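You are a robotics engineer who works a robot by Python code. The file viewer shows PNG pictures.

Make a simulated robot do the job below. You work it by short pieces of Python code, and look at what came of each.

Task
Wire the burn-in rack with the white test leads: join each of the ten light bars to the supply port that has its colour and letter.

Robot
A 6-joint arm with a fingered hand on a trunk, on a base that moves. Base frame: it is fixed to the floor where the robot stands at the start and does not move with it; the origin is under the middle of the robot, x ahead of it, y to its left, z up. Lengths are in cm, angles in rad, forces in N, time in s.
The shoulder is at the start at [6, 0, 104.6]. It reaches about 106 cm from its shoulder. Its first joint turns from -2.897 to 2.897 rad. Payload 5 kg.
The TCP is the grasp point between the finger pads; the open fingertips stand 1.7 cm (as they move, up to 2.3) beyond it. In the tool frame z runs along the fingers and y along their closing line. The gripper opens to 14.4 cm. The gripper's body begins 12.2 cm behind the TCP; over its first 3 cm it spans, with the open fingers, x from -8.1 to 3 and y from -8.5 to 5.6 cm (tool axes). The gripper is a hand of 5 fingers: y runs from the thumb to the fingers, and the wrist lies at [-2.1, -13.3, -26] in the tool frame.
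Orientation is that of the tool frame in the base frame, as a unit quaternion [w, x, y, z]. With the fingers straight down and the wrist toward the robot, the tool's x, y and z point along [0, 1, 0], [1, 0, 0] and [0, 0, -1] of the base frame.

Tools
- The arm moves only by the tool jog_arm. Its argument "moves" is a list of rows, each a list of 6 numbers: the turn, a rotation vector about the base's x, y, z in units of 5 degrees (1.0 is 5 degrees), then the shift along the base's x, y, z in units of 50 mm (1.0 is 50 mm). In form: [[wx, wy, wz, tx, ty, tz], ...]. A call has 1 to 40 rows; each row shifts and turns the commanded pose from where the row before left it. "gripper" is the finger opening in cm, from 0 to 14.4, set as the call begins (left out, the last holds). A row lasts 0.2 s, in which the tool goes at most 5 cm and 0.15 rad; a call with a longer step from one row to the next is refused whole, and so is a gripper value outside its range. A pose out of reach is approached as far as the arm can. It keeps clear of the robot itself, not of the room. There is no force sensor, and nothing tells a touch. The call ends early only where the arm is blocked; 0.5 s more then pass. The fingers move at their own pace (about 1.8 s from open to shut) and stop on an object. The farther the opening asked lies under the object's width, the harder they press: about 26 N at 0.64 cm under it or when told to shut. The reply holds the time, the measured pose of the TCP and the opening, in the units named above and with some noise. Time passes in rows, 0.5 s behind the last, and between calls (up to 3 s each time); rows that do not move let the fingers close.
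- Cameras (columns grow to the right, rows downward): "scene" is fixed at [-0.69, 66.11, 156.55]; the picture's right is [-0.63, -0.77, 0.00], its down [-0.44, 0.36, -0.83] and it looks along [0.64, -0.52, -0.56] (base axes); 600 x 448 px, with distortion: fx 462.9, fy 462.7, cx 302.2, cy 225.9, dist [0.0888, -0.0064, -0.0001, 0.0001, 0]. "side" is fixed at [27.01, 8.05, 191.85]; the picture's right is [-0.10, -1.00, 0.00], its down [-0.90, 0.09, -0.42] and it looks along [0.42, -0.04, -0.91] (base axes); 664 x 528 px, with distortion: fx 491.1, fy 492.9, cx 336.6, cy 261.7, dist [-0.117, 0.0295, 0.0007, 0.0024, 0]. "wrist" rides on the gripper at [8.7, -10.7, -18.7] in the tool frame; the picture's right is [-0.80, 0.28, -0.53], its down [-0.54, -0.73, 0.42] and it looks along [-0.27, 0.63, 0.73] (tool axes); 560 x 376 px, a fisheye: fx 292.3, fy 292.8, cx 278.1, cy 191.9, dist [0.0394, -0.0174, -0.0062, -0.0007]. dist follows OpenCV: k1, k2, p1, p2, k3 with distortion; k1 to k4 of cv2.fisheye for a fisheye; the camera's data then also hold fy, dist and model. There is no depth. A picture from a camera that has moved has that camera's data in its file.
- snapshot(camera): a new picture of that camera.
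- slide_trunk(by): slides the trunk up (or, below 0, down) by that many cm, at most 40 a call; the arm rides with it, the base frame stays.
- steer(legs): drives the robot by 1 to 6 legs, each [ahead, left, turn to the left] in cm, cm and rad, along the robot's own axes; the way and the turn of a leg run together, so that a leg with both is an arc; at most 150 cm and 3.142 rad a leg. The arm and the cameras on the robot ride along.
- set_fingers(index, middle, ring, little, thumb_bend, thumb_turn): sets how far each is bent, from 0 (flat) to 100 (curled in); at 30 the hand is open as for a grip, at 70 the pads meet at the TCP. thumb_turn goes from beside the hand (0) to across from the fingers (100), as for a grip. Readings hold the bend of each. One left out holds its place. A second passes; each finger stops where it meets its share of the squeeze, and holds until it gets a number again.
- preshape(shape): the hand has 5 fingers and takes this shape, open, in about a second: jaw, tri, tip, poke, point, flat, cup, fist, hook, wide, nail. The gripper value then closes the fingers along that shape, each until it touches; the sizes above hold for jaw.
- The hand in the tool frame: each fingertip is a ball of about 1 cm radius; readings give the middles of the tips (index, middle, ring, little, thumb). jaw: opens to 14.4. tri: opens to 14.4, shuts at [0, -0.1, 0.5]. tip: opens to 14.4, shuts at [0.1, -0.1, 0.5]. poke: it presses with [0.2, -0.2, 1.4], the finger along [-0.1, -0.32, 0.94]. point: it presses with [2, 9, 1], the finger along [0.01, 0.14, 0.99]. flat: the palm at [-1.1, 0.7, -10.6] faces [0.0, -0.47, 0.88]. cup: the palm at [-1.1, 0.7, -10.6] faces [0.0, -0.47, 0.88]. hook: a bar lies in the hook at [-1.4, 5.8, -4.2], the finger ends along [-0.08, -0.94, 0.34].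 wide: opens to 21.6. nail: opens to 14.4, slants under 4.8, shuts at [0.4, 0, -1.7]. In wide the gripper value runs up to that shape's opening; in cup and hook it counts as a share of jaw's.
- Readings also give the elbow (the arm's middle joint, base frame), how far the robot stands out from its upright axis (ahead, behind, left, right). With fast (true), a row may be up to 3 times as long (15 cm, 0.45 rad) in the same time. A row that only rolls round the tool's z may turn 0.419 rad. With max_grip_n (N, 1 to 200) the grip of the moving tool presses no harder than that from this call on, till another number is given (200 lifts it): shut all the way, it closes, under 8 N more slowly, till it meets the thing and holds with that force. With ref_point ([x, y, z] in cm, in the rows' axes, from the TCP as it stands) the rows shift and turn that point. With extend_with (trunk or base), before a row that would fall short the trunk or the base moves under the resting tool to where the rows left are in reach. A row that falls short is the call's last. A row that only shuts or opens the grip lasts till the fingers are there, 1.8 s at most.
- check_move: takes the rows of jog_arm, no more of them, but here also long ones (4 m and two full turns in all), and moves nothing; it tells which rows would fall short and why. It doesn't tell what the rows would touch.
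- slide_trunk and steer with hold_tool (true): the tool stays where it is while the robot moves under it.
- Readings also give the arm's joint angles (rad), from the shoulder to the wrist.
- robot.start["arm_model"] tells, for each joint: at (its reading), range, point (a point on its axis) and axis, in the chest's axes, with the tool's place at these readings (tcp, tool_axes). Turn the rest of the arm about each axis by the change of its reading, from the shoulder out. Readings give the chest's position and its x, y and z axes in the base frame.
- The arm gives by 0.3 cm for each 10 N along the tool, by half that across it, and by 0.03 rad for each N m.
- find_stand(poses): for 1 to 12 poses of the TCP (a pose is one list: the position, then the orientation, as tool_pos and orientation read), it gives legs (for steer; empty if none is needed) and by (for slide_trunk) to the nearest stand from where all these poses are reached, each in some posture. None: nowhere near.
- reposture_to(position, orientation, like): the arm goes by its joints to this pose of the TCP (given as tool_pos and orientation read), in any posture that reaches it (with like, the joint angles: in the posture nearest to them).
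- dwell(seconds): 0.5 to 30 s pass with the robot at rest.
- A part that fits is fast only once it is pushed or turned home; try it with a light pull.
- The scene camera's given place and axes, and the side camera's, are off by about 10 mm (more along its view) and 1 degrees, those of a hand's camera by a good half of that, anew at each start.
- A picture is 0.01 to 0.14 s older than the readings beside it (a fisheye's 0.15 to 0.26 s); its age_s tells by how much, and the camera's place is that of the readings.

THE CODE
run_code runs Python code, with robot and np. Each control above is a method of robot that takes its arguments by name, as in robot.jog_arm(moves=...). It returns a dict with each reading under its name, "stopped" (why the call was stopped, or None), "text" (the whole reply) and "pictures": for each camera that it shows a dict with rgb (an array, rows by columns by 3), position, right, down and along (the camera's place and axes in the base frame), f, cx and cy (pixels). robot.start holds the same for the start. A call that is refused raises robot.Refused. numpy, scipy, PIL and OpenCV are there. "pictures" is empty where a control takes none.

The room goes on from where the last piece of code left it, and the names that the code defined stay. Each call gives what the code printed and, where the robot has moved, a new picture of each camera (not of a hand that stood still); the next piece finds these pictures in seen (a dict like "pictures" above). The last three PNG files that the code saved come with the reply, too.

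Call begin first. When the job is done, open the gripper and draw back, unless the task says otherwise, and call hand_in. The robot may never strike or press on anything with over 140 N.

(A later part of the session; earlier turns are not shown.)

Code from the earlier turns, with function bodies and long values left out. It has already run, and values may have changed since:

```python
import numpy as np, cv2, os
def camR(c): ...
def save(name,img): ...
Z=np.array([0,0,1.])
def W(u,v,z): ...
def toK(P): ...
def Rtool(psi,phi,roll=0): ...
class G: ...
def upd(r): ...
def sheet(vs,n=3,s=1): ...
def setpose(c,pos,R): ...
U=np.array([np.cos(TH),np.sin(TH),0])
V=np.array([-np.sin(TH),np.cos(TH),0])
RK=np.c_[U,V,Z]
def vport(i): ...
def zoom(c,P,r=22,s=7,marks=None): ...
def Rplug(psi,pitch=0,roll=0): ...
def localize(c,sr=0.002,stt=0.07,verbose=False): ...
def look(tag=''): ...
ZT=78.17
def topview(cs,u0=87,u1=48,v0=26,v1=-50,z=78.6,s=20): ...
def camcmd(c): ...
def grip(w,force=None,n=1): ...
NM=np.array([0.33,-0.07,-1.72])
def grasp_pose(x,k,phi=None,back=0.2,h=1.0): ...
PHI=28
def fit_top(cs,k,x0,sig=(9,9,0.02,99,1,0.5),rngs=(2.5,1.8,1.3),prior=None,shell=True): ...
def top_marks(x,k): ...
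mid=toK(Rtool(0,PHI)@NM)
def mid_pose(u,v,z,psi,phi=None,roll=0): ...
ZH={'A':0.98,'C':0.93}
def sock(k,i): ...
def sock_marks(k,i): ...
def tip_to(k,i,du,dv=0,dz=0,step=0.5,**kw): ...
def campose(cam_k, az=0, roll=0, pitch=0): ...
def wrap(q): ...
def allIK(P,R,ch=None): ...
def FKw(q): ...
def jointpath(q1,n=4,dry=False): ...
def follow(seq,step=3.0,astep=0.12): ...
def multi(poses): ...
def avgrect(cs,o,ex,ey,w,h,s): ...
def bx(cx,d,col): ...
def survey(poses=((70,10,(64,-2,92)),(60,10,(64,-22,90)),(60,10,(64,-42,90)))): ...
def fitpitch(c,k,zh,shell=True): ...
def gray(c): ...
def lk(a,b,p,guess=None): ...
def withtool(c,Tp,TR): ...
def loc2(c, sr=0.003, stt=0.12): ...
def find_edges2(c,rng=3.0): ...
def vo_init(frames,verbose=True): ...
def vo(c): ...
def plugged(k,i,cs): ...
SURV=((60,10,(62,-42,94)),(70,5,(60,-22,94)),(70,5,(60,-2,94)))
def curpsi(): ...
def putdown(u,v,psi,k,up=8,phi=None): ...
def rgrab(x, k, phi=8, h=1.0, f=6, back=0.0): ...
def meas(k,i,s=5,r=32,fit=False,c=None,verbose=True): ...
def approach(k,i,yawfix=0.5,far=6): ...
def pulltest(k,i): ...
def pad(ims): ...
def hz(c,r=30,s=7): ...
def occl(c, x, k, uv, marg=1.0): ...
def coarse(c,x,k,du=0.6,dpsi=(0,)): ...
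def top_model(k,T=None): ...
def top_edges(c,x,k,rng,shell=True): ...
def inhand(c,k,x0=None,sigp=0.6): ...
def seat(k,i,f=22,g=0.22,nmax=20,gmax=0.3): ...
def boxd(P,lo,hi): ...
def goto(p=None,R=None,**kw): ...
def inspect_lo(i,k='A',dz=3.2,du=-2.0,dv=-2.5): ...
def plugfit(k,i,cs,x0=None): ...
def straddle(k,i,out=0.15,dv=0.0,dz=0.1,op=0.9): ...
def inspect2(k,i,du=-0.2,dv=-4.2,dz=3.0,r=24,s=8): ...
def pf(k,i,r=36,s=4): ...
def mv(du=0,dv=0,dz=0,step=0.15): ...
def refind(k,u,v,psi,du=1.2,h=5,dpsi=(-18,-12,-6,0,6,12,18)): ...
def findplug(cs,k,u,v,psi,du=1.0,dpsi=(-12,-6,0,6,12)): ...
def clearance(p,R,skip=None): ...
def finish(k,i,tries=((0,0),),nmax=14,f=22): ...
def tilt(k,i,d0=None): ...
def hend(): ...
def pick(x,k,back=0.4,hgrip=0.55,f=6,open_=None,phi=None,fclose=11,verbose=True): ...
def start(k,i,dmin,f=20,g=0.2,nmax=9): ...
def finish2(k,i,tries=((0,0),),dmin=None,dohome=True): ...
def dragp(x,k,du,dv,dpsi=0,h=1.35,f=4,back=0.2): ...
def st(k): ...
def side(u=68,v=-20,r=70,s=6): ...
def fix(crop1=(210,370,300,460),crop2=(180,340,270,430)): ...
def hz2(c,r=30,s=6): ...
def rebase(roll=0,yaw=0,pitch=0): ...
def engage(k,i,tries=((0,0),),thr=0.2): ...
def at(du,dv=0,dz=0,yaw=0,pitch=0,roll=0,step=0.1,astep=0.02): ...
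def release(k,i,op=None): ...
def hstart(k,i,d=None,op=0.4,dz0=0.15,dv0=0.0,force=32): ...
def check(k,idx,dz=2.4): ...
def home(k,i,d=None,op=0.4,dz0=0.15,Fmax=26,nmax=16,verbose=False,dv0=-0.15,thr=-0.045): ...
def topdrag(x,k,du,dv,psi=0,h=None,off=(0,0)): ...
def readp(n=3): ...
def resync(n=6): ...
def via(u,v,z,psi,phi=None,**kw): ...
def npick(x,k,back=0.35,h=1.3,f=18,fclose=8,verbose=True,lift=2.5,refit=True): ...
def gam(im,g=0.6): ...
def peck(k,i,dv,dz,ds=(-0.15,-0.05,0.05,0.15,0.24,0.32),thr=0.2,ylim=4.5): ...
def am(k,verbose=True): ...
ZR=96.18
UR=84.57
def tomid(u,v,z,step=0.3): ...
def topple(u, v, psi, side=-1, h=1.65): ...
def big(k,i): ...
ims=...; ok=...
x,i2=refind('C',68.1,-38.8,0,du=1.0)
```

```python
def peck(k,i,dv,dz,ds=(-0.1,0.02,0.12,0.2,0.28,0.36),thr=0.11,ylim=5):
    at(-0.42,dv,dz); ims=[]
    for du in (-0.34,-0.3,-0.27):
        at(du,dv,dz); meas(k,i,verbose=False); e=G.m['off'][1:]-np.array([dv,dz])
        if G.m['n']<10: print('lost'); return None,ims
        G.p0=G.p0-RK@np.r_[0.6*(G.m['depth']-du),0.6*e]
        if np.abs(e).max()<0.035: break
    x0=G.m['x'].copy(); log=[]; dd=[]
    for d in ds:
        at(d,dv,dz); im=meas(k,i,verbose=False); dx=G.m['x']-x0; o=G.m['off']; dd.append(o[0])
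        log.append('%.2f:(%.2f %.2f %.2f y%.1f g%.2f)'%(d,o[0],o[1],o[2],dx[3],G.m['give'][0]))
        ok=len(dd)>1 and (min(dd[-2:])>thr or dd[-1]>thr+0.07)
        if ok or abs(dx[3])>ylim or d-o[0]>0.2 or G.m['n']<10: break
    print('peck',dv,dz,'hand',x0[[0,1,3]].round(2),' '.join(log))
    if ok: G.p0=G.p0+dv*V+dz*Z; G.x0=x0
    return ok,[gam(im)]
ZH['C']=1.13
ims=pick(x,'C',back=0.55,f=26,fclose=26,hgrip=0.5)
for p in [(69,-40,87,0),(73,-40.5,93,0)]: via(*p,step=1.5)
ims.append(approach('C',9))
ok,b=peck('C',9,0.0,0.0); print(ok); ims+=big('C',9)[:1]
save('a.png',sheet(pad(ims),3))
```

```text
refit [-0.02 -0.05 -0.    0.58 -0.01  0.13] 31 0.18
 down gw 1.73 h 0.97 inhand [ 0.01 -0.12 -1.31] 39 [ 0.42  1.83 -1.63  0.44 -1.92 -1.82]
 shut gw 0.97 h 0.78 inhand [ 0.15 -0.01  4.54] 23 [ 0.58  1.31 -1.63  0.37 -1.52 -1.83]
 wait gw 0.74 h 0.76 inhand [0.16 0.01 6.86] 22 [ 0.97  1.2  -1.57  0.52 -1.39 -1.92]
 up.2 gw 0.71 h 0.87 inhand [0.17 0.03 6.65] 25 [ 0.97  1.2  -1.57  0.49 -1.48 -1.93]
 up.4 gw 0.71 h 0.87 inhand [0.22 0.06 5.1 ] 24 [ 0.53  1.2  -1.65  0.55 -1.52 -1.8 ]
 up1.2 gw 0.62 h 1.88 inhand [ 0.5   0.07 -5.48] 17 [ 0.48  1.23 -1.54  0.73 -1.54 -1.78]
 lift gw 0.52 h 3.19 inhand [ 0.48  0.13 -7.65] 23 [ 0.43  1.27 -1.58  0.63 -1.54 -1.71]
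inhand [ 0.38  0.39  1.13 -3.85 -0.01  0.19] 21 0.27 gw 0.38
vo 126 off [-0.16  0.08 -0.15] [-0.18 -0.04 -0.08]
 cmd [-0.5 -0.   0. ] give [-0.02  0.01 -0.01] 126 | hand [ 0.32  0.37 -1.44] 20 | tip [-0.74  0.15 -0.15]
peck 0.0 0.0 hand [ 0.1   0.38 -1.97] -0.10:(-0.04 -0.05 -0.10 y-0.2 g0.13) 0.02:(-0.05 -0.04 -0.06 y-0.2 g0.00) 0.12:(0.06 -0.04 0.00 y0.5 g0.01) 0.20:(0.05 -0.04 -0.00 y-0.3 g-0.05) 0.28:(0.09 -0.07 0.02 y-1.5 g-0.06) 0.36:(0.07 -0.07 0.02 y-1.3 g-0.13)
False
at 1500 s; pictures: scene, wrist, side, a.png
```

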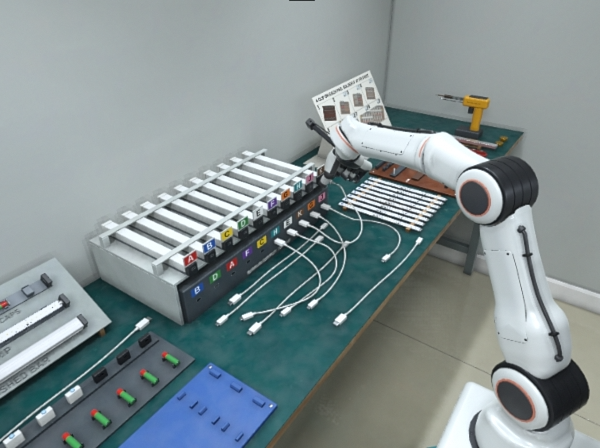

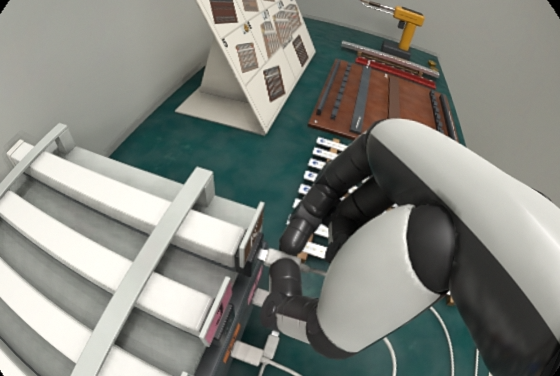

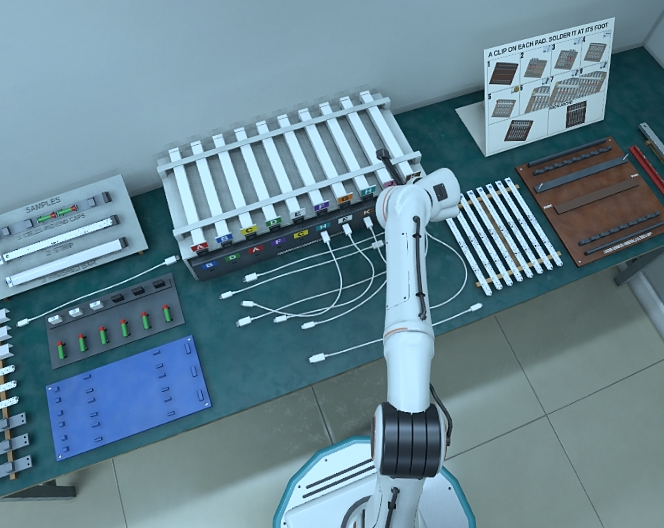

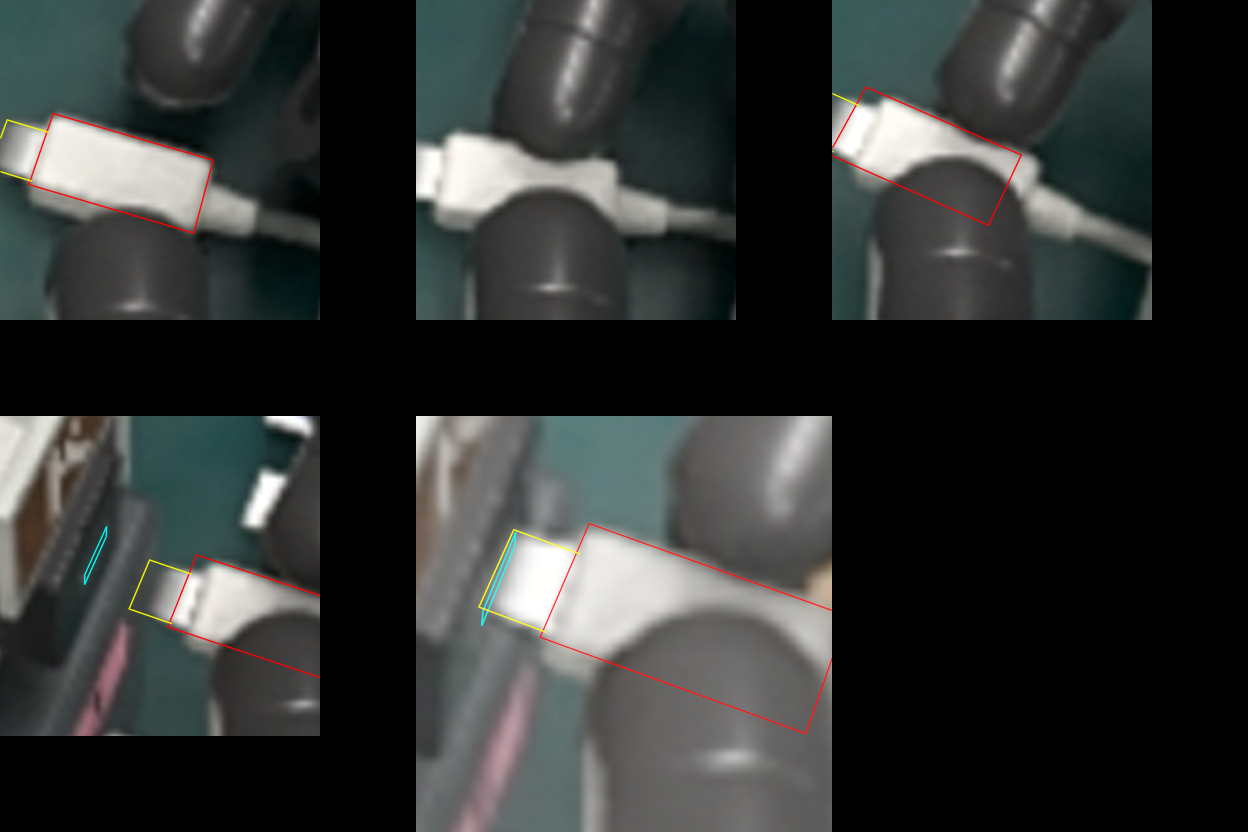

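```python
def rail(k,i,back=0.45,h0=1.55,verbose=True,hend=0.5,f=26):
    w={'A':0.35,'C':0.0}[k]; ims=[]; vv=vport(i)-back
    via(77,vv-3,99.5,90,step=2); via(UR,vv,ZR+h0+1.2,90,step=1.5); robot.dwell(seconds=0.5); am(k,False); G.ea=G.a['e'].copy()
    tomid(UR+0.02,vv,ZR+h0+0.35); robot.dwell(seconds=0.5); ims.append(am(k,verbose)); G.ea=0.4*G.ea+0.6*G.a['e']
    def press(hlim,give):
        h=toK(G.cp+G.cR@NM)[2]+G.ea[2]-ZR
        while h>hlim+0.01:
            h=max(hlim,h-0.2); tomid(UR+0.02,vv,ZR+h,0.1); im=am(k,verbose)
            if G.a['e'][2]-G.ea[2]>give: break
        return im
    ims.append(press(0.9,0.25))
    if G.last['grip_width']<0.52+w:
        grip(0.82+w,20,2); ims.append(am(k,verbose)); ims.append(press(0.7,0.22))
    grip(1.12+w,20,2); ims.append(am(k,verbose)); ims.append(press(hend,0.3)); 
    grip(0,f,3); G.xi[1]=0.0; ims.append(am(k,verbose)); return ims
goto(G.cp-2*U,step=0.7,check=False); via(76,-38,95,10,step=1.5); via(75,-30,98,50,step=1.5); c=st('C')
ims=rail('C',5,back=0.5)
save('a.png',sheet(pad(ims),4))
```

```text
gw 0.27 inhand [0.07 0.33 4.27] 23 [ 0.9   1.22 -1.35  0.35 -1.29 -1.8 ]
 gw 0.01 mid [ 84.64 -17.94  98.1 ] e [ 0.1   0.04 -0.14] rd [-0.02  0.    0.01] 145 | hand [ 0.38  0.53 -0.76] 9 plug [ 84.18 -17.04  97.56]
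 gw 0.01 mid [ 84.64 -17.9   97.89] e [ 0.13  0.1  -0.15] rd [-0.08  0.04 -0.07] 149 | hand [ 0.36  0.43 -0.86] 9 plug [ 84.28 -17.03  97.35]
 gw 0.01 mid [ 84.67 -17.92  97.6 ] e [ 0.16  0.08 -0.24] rd [-0.01  0.02 -0.14] 144 | hand [-0.11  0.27  4.01] 8 plug [ 84.47 -17.51  97.05]
 gw 0.01 mid [ 84.64 -17.96  97.62] e [ 0.13  0.04 -0.02] rd [-0.06 -0.02  0.01] 147 | hand [-0.14  0.24  3.77] 6 plug [ 84.46 -17.58  97.08]
 gw 0.01 mid [ 84.65 -17.91  97.41] e [ 0.14  0.09 -0.02] rd [ 0.08  0.1  -0.05] 148 | hand [-0.14  0.2   2.41] 7 plug [ 84.52 -17.53  96.87]
 gw 0.01 mid [ 84.67 -17.92  97.08] e [ 0.16  0.09 -0.15] rd [ 0.08  0.16 -0.05] 155 | hand [-0.13  0.02  4.73] 6 plug [ 84.73 -17.53  96.54]
 gw 0.01 mid [ 84.63 -17.91  97.09] e [ 0.12  0.1  -0.13] rd [ 0.06  0.14 -0.06] 147 | hand [0.25 0.15 1.27] 0 plug [ 84.55 -17.14  96.55]
 gw 0.82 mid [ 84.63 -17.92  97.08] e [ 0.12  0.08 -0.15] rd [ 0.06  0.14 -0.06] 144 | hand [ 0.06  0.1  -3.43] 12 plug [ 84.6  -17.35  96.53]
 gw 0.82 mid [ 84.6  -17.77  96.91] e [ 0.09  0.23 -0.11] rd [ 0.01  0.11 -0.03] 143 | hand [-0.08 -0.14  4.1 ] 15 plug [ 84.81 -17.34  96.37]
 gw 1.03 mid [ 84.62 -17.86  96.89] e [ 0.11  0.14 -0.13] rd [ 0.01  0.11 -0.03] 139 | hand [-0.01 -0.11  3.7 ] 18 plug [ 84.8  -17.35  96.35]
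 gw 1.03 mid [ 84.56 -17.87  96.73] e [ 0.05  0.13 -0.1 ] rd [-0.03  0.2  -0.07] 137 | hand [-0.   -0.26  4.16] 21 plug [ 84.9  -17.36  96.18]
 gw 0.02 mid [ 84.59 -17.9   96.65] e [ 0.08  0.1  -0.17] rd [ 0.05  0.07 -0.05] 147 | hand [-0.33 -0.2   2.23] 10 plug [ 84.86 -17.71  96.11]
at 1520 s; pictures: scene, wrist, side, a.png
```

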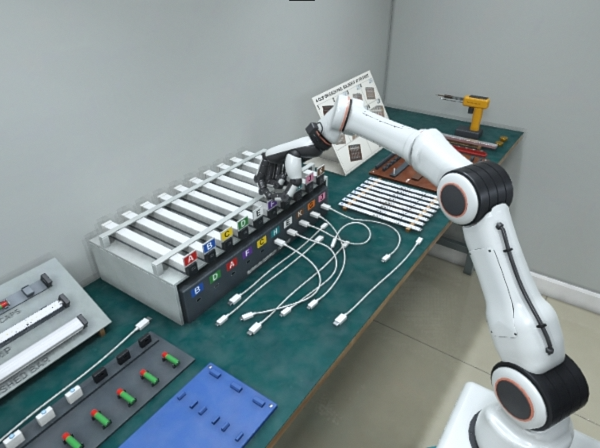

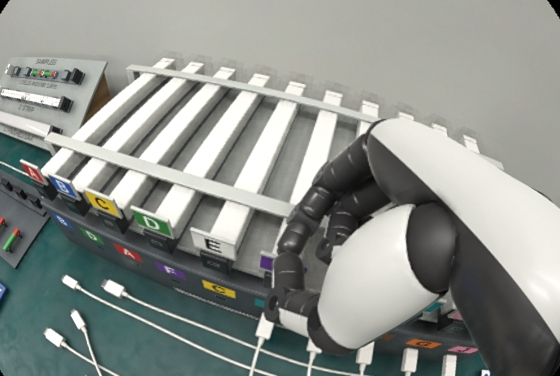

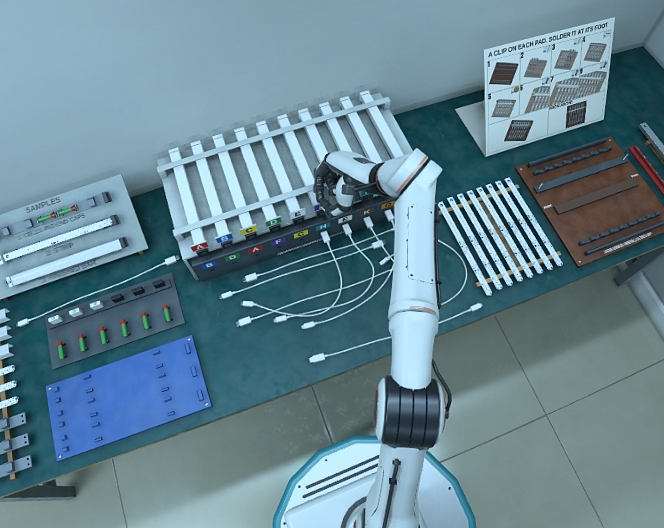

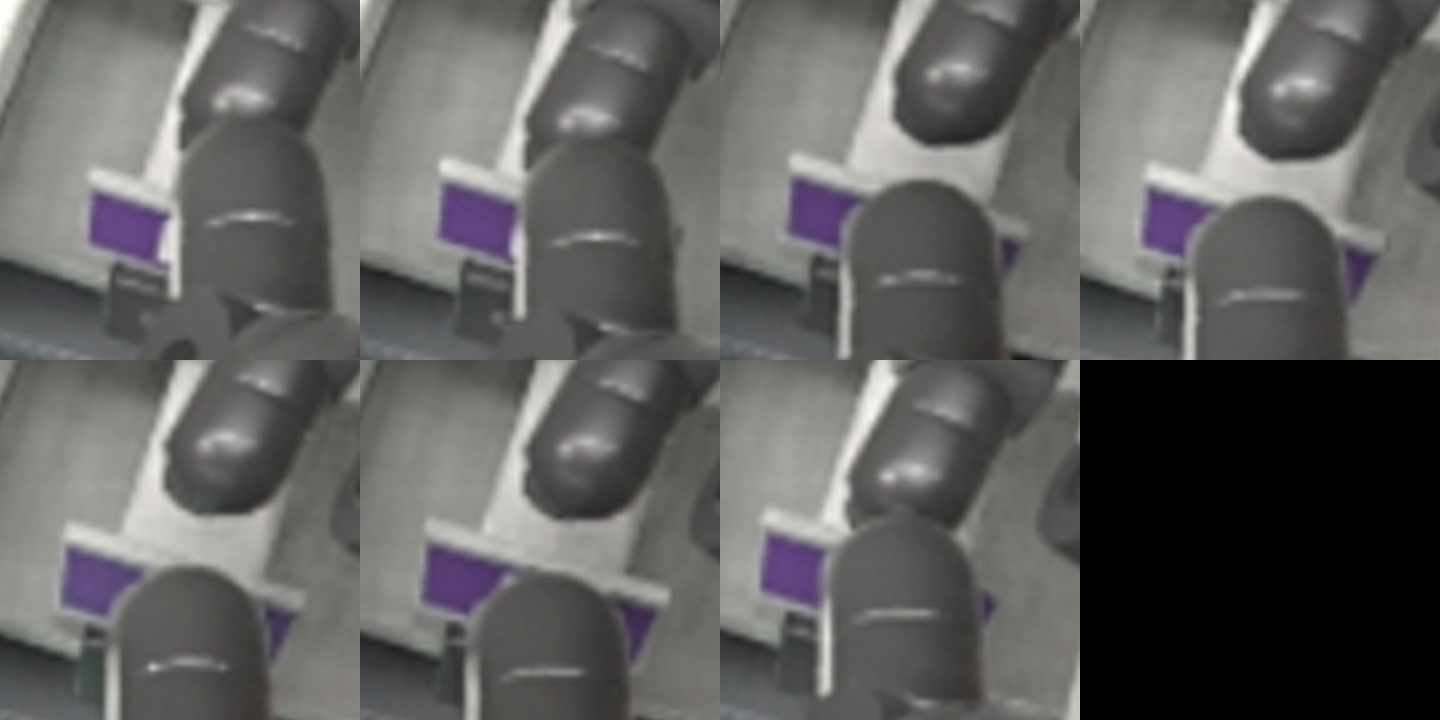

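```python
grip(2.0,20,2); goto(G.cp+3*Z,step=1,check=False); via(72,-20,100,80,step=2.5)
cs=survey(SURV[:2]); via(66,-30,90,50,10); robot.dwell(seconds=0.5); cs.append(localize(look())); G.cs=cs
save('b.png',topview(cs,u0=87,u1=52,v0=-8,v1=-52,s=22)); save('a.png',fix((190,330,320,460),(190,300,280,390)))
```

```text
at 1530 s; pictures: scene, wrist, side, b.png, a.png
```

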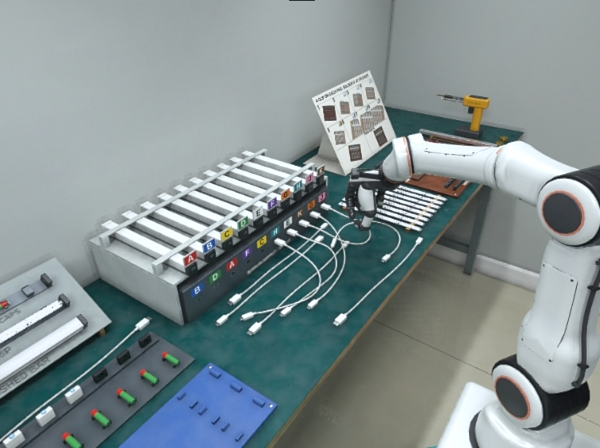

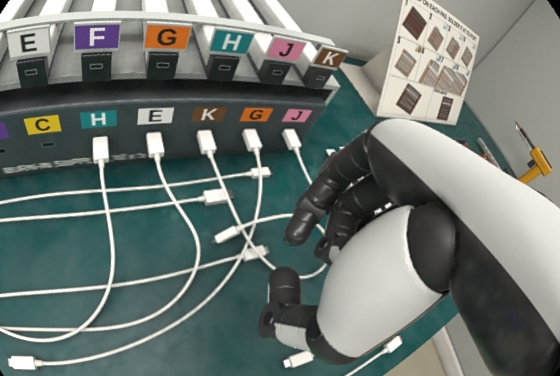

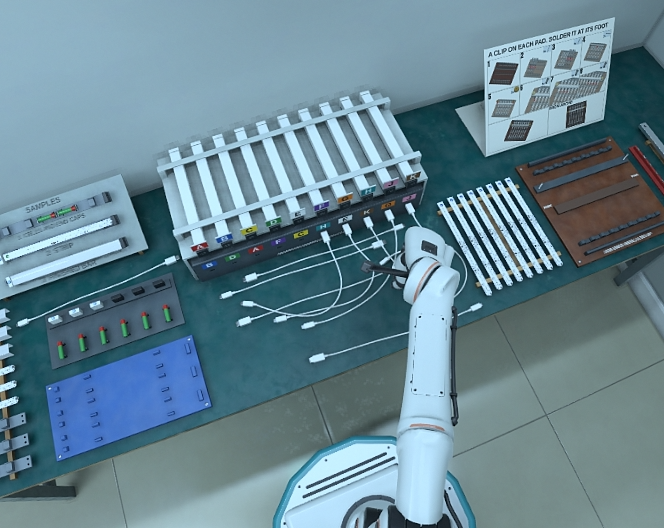

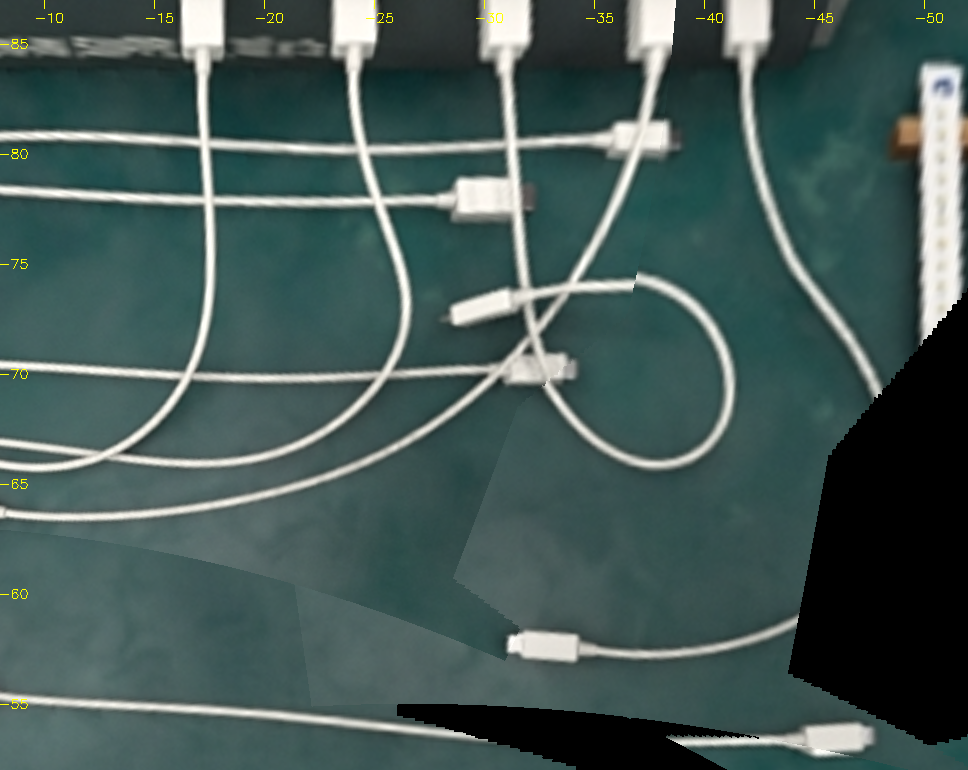

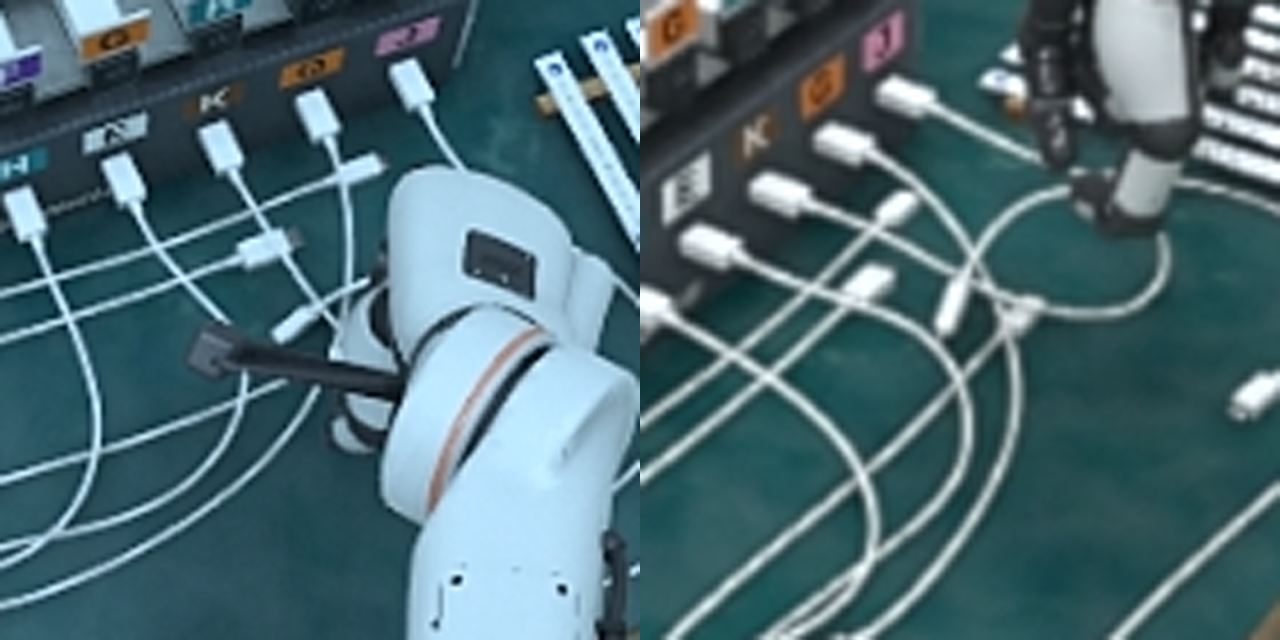

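```python
grip(1.2,20,2)
res=[]
for phi in (28,14,0):
    for roll in (-7,7):
        goto(*mid_pose(60,-22,ZT+2.6,60,phi,roll)); robot.dwell(seconds=0.5); c=loc2(look()); e=toK(c['Tp']-c['cp'])
        goto(*mid_pose(60,-22,ZT+0.88-e[2],60,phi,roll),step=0.4,tol=1.2); robot.dwell(seconds=0.5); c=loc2(look())
        tp=np.array([toK(c['Tp']+c['TR']@c['tips'][j]) for j in (0,4)]); tn=np.array([toK(c['Tp']+c['TR']@np.array(t)) for t in ([0.45,1.5,-1.62],[0.37,-1.65,-1.83])])
        print(phi,roll,c['n'],'give',(toK(c['Tp']-c['cp'])-e).round(2),'index h %.2f thumb h %.2f'%tuple(tn[:,2]-ZT),'read',(tp[:,2]-ZT).round(2))
        goto(G.cp+1.6*Z,step=0.8,tol=1.2)
via(62,-24,86,60)
```

```text
28 -7 170 give [ 0.02 -0.04  0.25] index h 1.30 thumb h 1.05 read [1.27 1.14]
28 7 151 give [0.07 0.   0.43] index h 1.09 thumb h 1.61 read [1.23 1.42]
14 -7 149 give [ 0.03 -0.12  0.23] index h 1.23 thumb h 1.03 read [1.12 1.14]
14 7 54 give [ 0.08 -0.19  0.32] index h 0.95 thumb h 1.50 read [0.94 1.39]
0 -7 105 give [0.07 0.01 0.19] index h 1.16 thumb h 0.98 read [1.08 0.9 ]
0 7 59 give [ 0.07 -0.09  0.36] index h 0.96 thumb h 1.54 read [0.94 1.44]
at 1559 s; pictures: scene, wrist, side
```

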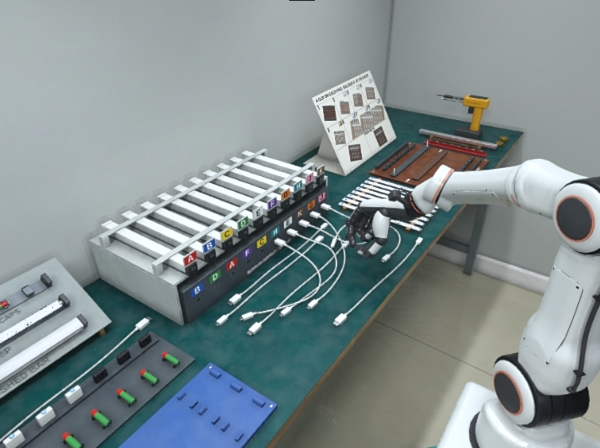

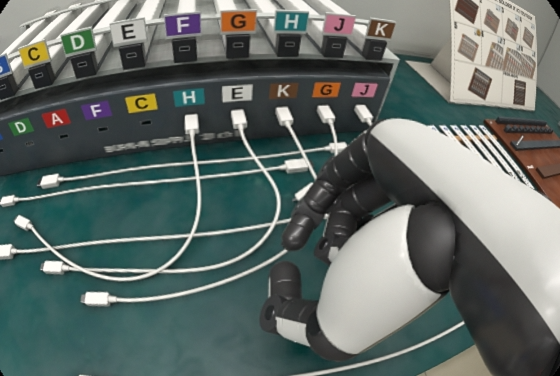

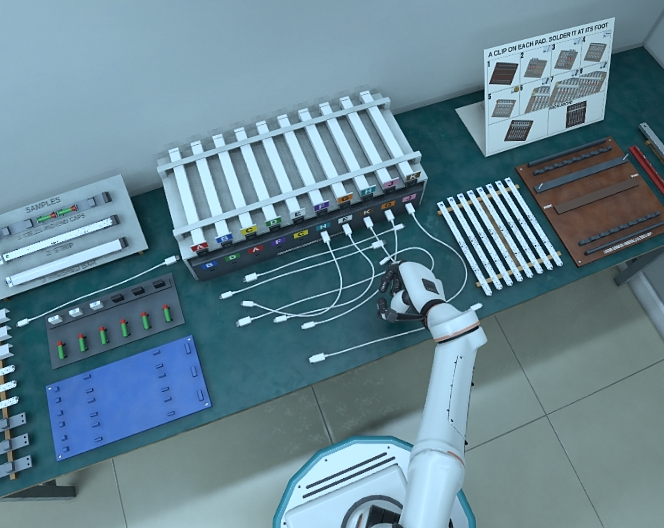

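```python
import inspect
c=robot.snapshot(camera='side')['pictures']['side']; c2=robot.snapshot(camera='scene')['pictures']['scene']
save('a.png',cv2.resize(c['rgb'][100:420,140:600],None,fx=3,fy=3,interpolation=cv2.INTER_CUBIC))
save('b.png',cv2.resize(c2['rgb'][100:400,100:500],None,fx=3,fy=3,interpolation=cv2.INTER_CUBIC))
print(robot.start.get('text','')[:3000])
```

```text
t: 0.0
tool_pos: [39.29, -32.56, 110.11]
orientation: [-0.001, 0.707, 0.707, 0.0]
grip_width: 14.38
shape: jaw
bend: [30.0, 30.0, 30.0, 30.0, 30.0, 97.0]
fingertips: [[0.85, 8.08, 0.52], [-1.62, 8.26, 0.54], [-3.87, 8.31, 0.0], [-6.11, 7.96, -2.6], [0.01, -8.29, 0.34]]
joint angles: [1.049, -0.138, 0.0, 1.901, 0.255, 1.306, -1.621]
elbow: [5.37, 0.75, 140.21]
trunk travel left (down, up): [-45.5, 13.5]
robot x, y, heading: [0.23, -0.35, -0.003]
stands out: [50.0, 31.9, 31.9, 41.5]
chest position: [-0.01, -0.06, 104.66]
chest axes: [[1.0, 0.0, -0.0002], [0.0, 1.0, 0.0003], [0.0002, -0.0003, 1.0]]
at 1559 s; pictures: a.png, b.png
```

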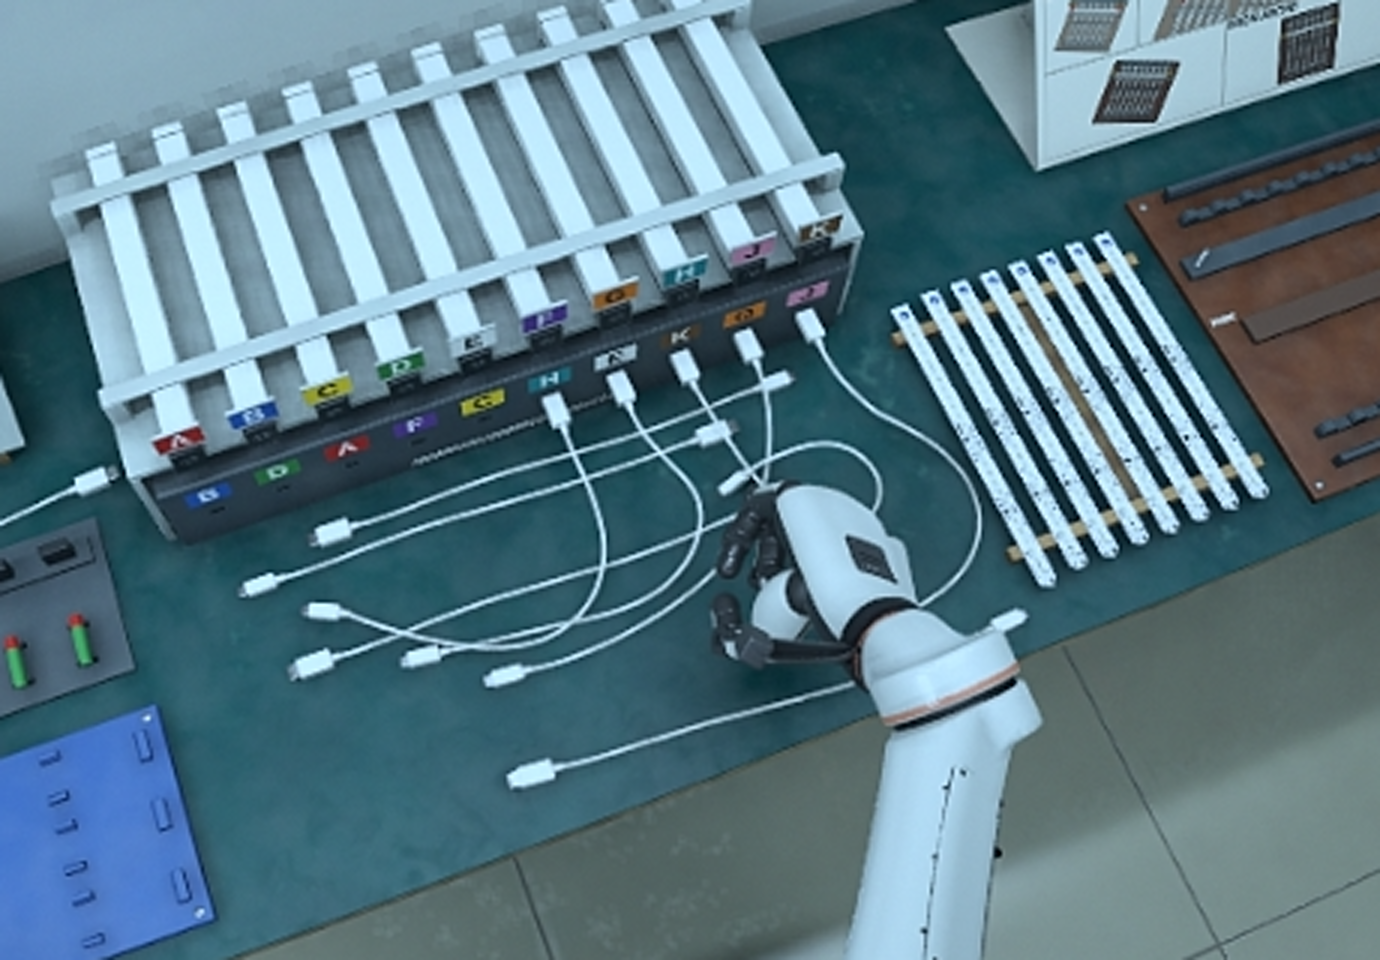

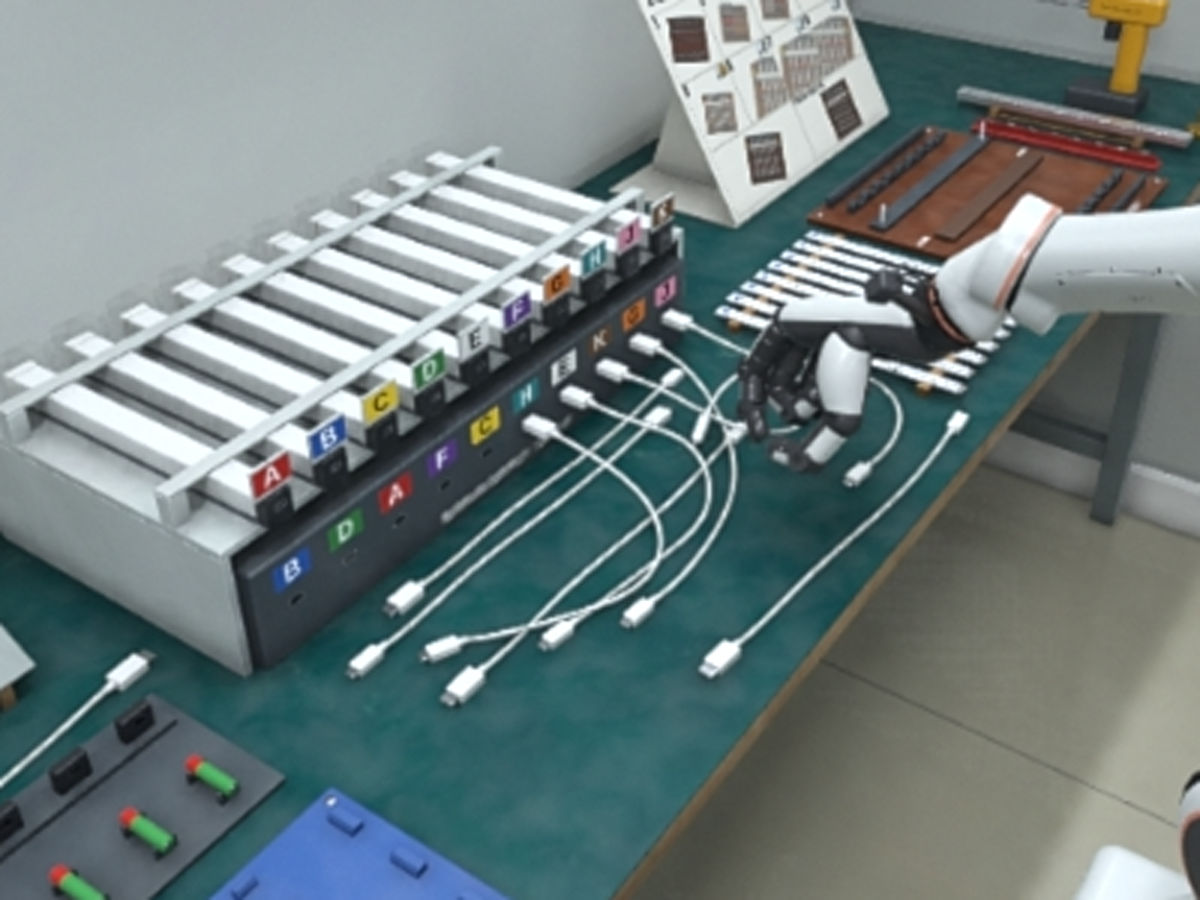

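```python
def setphi(phi,dA=0.55,dC=0.54):
    global PHI, mid
    PHI=phi; mid=toK(Rtool(0,phi)@NM); ZH['A']=mid[2]-dA; ZH['C']=mid[2]-dC
def tpick(x,k,back=0.3,press=0.2,fclose=5,f=26,op=None,lift=1.0,wait=2.0,h0=1.0,refit=True,verbose=True):
    wd={'A':1.6,'C':1.25}[k]; ims=[]; es=[]; op=op or wd+0.5
    def E(): es.append(toK(G.p+G.R@NM-G.cp-G.cR@NM)); return np.mean(es[-4:],0)
    if toK(G.cp+G.cR@NM)[2]>ZT+4.2 or np.linalg.norm(toK(G.cp+G.cR@NM)[:2]-x[:2])>2: via(x[0],x[1],ZT+4.1,x[3],grip=wd+0.8,force=20); E()
    P,R=grasp_pose(x,k,back=back,h=2.6); goto(P,R,step=1.5,grip=wd+0.8,force=20); E()
    P,R=grasp_pose(x,k,back=back,h=2.0); goto(P,R,step=0.7); E()
    P,R=grasp_pose(x,k,back=back,h=1.6); goto(P,R,step=0.7); e=E(); robot.dwell(seconds=0.5)
    c=look(); cc=camcmd(c); cc=setpose(c,cc['position']+RK@e,camR(cc)); y=coarse(cc,x,k,0.7,(-4,0,4)); y,n,mad=fit_top([cc],k,y,sig=(9,9,0.02,99,0.5,0.5),shell=False)
    print('e',e.round(2),'refit',(y-x).round(2),n,mad)
    if n>15 and mad<0.6 and refit: x=np.r_[y[:3],y[3],0,0]
    G.xp=x.copy()
    P,R=grasp_pose(x,k,back=back,h=1.25); goto(P-RK@e,R,step=0.4,grip=op)
    P,R=grasp_pose(x,k,back=back,h=h0-press); goto(P-RK@e,R,step=0.25,tol=1.2); G.xi=np.r_[mid[0]+back,0.1,ZH[k],0,0,0]
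    def lg(tag):
        c=look(); xi,n,mad,pt,Rt=inhand(c,k,G.xi); hh=toK(G.p+G.R@NM)[2]-ZT; t=c['tips'][[0,4]]; tm=toK(Rtool(0,PHI)@t.mean(0))
        if n>10: G.xi=xi
        if verbose: print(' %s gw %.2f h %.2f'%(tag,c['gw'],hh),'rel',(xi[:2]-tm[:2]).round(2),'yaw %.1f'%xi[3],n,t.ravel())
        ims.append(hz2(c,27,6)[:320,:320]); return c,n,hh
    G.lg=lg
    lg('down'); grip(0,fclose,5); lg('shut'); grip(0,f,3); lg('firm')
    goto(G.cp+(press+0.2)*Z,step=0.15,tol=1.2); lg('up'); goto(G.cp+(lift-0.2)*Z,step=0.4); c,n,hh=lg('lift')
    if wait: robot.dwell(seconds=wait); grip(0,f,1); lg('wait')
    return ims
def tdrop(k,h=1.15):
    z=toK(G.cp+G.cR@NM)[2]-ZT; goto(G.cp+(h-z)*Z,step=0.5,tol=1.2); grip({'A':2.3,'C':2.0}[k],20,2); goto(G.cp+1.5*Z,step=0.75)
setphi(0)
x,im=refind('C',57.6,-32.8,90,du=1.5)
save('a.png',im)
```

```text
plug C [ 57.57 -33.02  78.62  84.98  -0.2    0.2 ] 44 0.12
at 1561 s; pictures: scene, wrist, side, a.png
```

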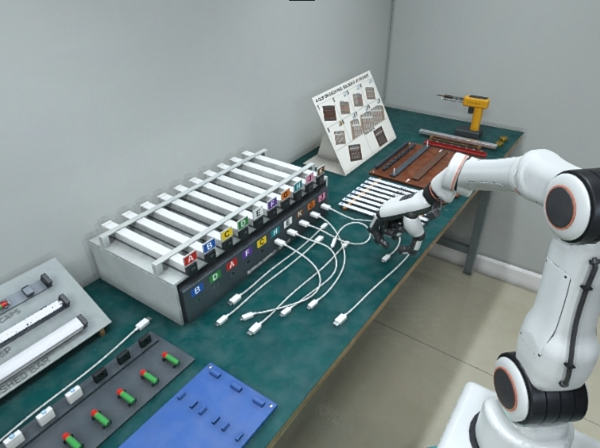

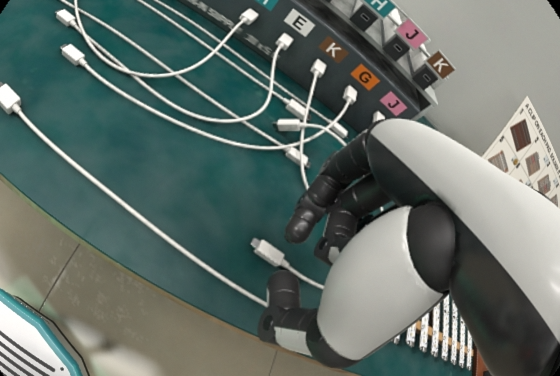

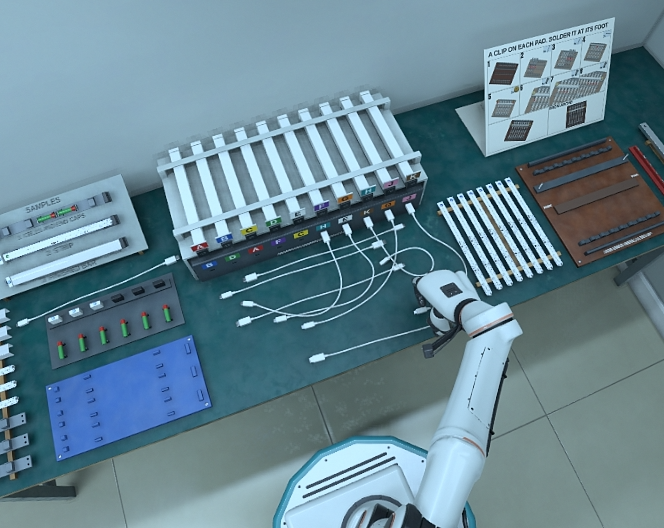

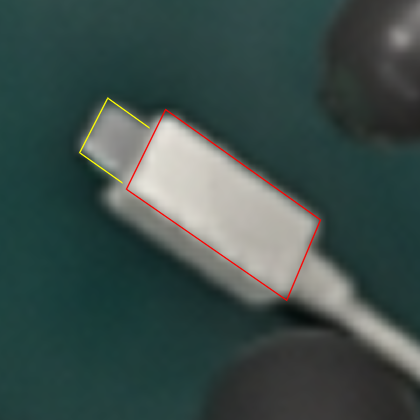

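```python
ims=tpick(x,'C',back=0.3,press=0.15,fclose=5,f=26)
save('a.png',sheet(ims,3))
```

```text
e [-0.07 -0.    0.09] refit [-0.01  0.08 -0.   -0.08 -0.18  0.22] 39 0.29
 down gw 1.80 h 1.04 rel [0.28 0.18] yaw -0.3 40 [ 0.4   1.94 -1.62  0.3  -1.99 -1.78]
 shut gw 0.92 h 1.01 rel [ 0.18 -0.04] yaw 1.1 27 [ 0.57  1.32 -1.57  0.37 -1.49 -1.81]
 firm gw 0.71 h 1.04 rel [ 0.19 -0.02] yaw 0.5 25 [ 0.57  1.32 -1.57  0.37 -1.44 -1.92]
 up gw 0.61 h 1.23 rel [ 0.2  -0.02] yaw 0.5 26 [ 0.57  1.32 -1.57  0.37 -1.44 -1.92]
 lift gw 0.64 h 1.96 rel [0.25 0.12] yaw 8.3 25 [ 1.09  1.32 -1.64  0.34 -1.23 -1.82]
 wait gw 0.56 h 1.90 rel [0.38 0.01] yaw -5.7 23 [ 0.41  1.27 -1.65  0.52 -1.49 -1.7 ]
at 1572 s; pictures: scene, wrist, side, a.png
```

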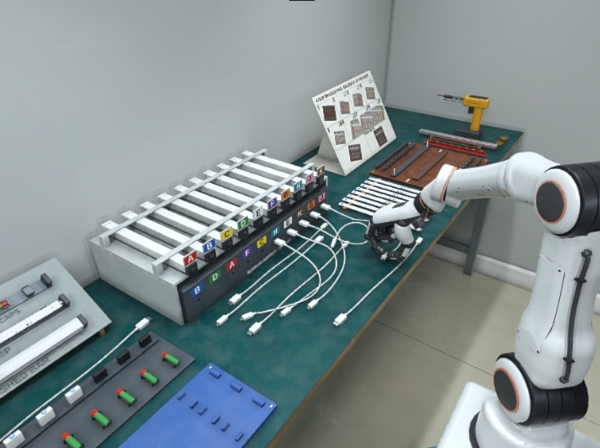

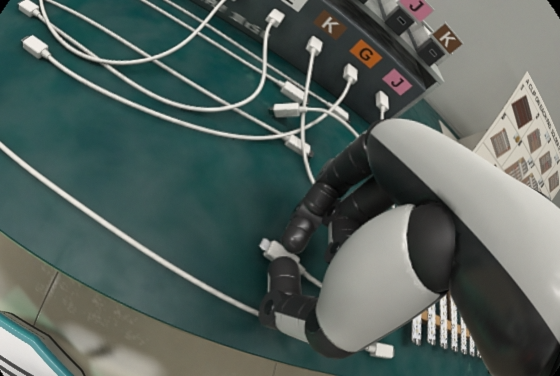

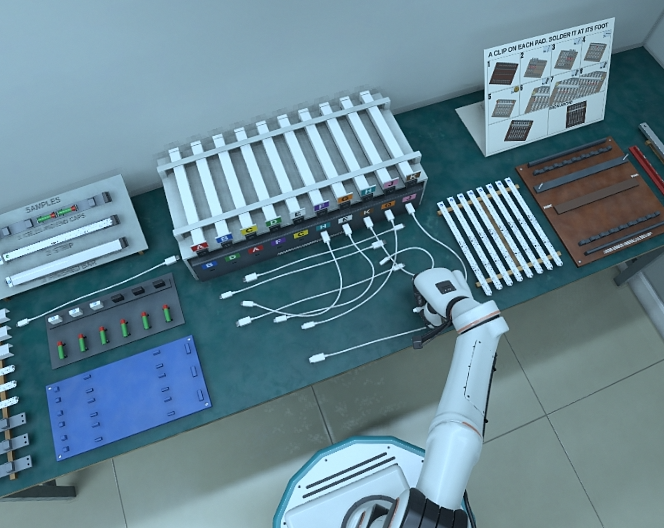

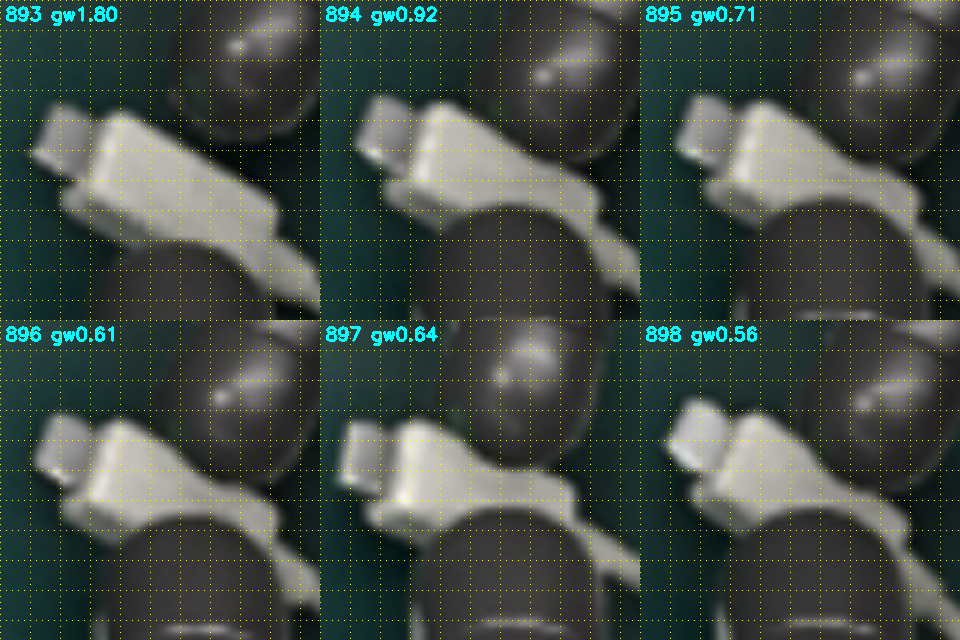

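```python
tdrop('C')
def gpose(x,back,h,roll=0):
    R=Rtool(x[3],PHI,roll); a=Rplug(x[3])[:,0]
    return W(x[0],x[1],ZT+h)-back*a-R@NM,R
def avgread(n=5):
    g=[];t=[]
    for j in range(n):
        upd(robot.jog_arm(moves=[[0,0,0,0,0,0.002*(1 if j%2==0 else -1)]])); g.append(G.last['grip_width']); t.append(np.array(G.last['fingertips'])[[0,4]])
    return np.mean(g),np.mean(t,0),np.std(g)
def tpick(x,k,back=0.3,press=0.1,press2=0.3,fclose=6,f=15,op=None,lift=1.0,wait=3.0,h0=1.0,roll=0,refit=True,verbose=True):
    wd={'A':1.6,'C':1.25}[k]; ims=[]; es=[]; op=op or wd+0.4
    def E(): es.append(toK(G.p+G.R@NM-G.cp-G.cR@NM)); return np.mean(es[-4:],0)
    if toK(G.cp+G.cR@NM)[2]>ZT+4.2 or np.linalg.norm(toK(G.cp+G.cR@NM)[:2]-x[:2])>2: via(x[0],x[1],ZT+4.1,x[3],grip=wd+0.8,force=20); E()
    goto(*gpose(x,back,2.6,roll),step=1.5,grip=wd+0.8,force=20); E()
    goto(*gpose(x,back,2.0,roll),step=0.7); E()
    goto(*gpose(x,back,1.6,roll),step=0.7); e=E(); robot.dwell(seconds=0.5)
    c=look(); cc=camcmd(c); cc=setpose(c,cc['position']+RK@e,camR(cc)); y=coarse(cc,x,k,0.7,(-8,-4,0,4,8)); y,n,mad=fit_top([cc],k,y,sig=(9,9,0.02,99,0.5,0.5),shell=False)
    print('e',e.round(2),'refit',(y-x).round(2),n,mad)
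    if n>15 and mad<0.6 and refit: x=np.r_[y[:3],y[3],0,0]
    G.xp=x.copy()
    P,R=gpose(x,back,1.25,roll); goto(P-RK@e,R,step=0.4,grip=op)
    P,R=gpose(x,back,h0-press,roll); goto(P-RK@e,R,step=0.25,tol=1.2); G.xi=np.r_[mid[0]+back,0.1,ZH[k],0,0,0]
    def lg(tag):
        c=look(); xi,n,mad,pt,Rt=inhand(c,k,G.xi); hh=toK(G.p+G.R@NM)[2]-ZT; t=c['tips'][[0,4]]; tm=toK(Rtool(0,PHI)@t.mean(0))
        if n>10: G.xi=xi
        if verbose: print(' %s gw %.2f h %.2f'%(tag,c['gw'],hh),'rel',(xi[:2]-tm[:2]).round(2),'yaw %.1f'%xi[3],n,t.ravel(),'tip h',np.round([toK(G.p+G.R@a)[2]-ZT for a in t],2))
        ims.append(hz2(c,27,6)[:320,:320]); return c,n,hh
    G.lg=lg
    lg('down'); grip(0,fclose,5); lg('shut')
    if press2: goto(G.cp-press2*Z,step=0.15,tol=1.3)
    grip(0,f,3); lg('firm')
    goto(G.cp+(press+press2+0.2)*Z,step=0.15,tol=1.2); lg('up'); goto(G.cp+(lift-0.2)*Z,step=0.4); c,n,hh=lg('lift')
    if wait: robot.dwell(seconds=wait); g,t,sd=avgread(); lg('wait'); print('  avg gw %.2f sd %.2f'%(g,sd),t.ravel().round(2))
    return ims
ims=tpick(G.xp,'C',roll=0)
save('a.png',sheet(ims,3))
```

```text
e [0.06 0.05 0.07] refit [ 0.18  0.15  0.   -5.4  -0.19  0.19] 39 0.31
 down gw 1.73 h 0.92 rel [0.39 0.07] yaw -1.2 43 [ 0.45  1.86 -1.59  0.28 -2.01 -1.62] tip h [0.79 0.82]
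 shut gw 0.78 h 0.89 rel [0.31 0.  ] yaw 1.9 28 [ 0.45  1.35 -1.56  0.22 -1.51 -1.78] tip h [0.73 0.95]
 firm gw 0.79 h 1.01 rel [0.33 0.  ] yaw 1.8 25 [ 0.44  1.23 -1.57  0.3  -1.46 -1.73] tip h [0.86 1.02]
 up gw 0.73 h 1.02 rel [0.42 0.06] yaw 0.6 23 [ 0.39  1.31 -1.59  0.3  -1.46 -1.73] tip h [0.89 1.03]
 lift gw 0.73 h 2.05 rel [0.42 0.05] yaw 1.1 23 [ 0.39  1.31 -1.59  0.3  -1.46 -1.73] tip h [1.92 2.06]
 wait gw 0.73 h 2.04 rel [0.38 0.05] yaw 0.4 24 [ 0.48  1.26 -1.59  0.3  -1.46 -1.73] tip h [1.91 2.05]
  avg gw 0.73 sd 0.00 [ 0.48  1.26 -1.59  0.3  -1.46 -1.73]
at 1589 s; pictures: scene, wrist, side, a.png
```

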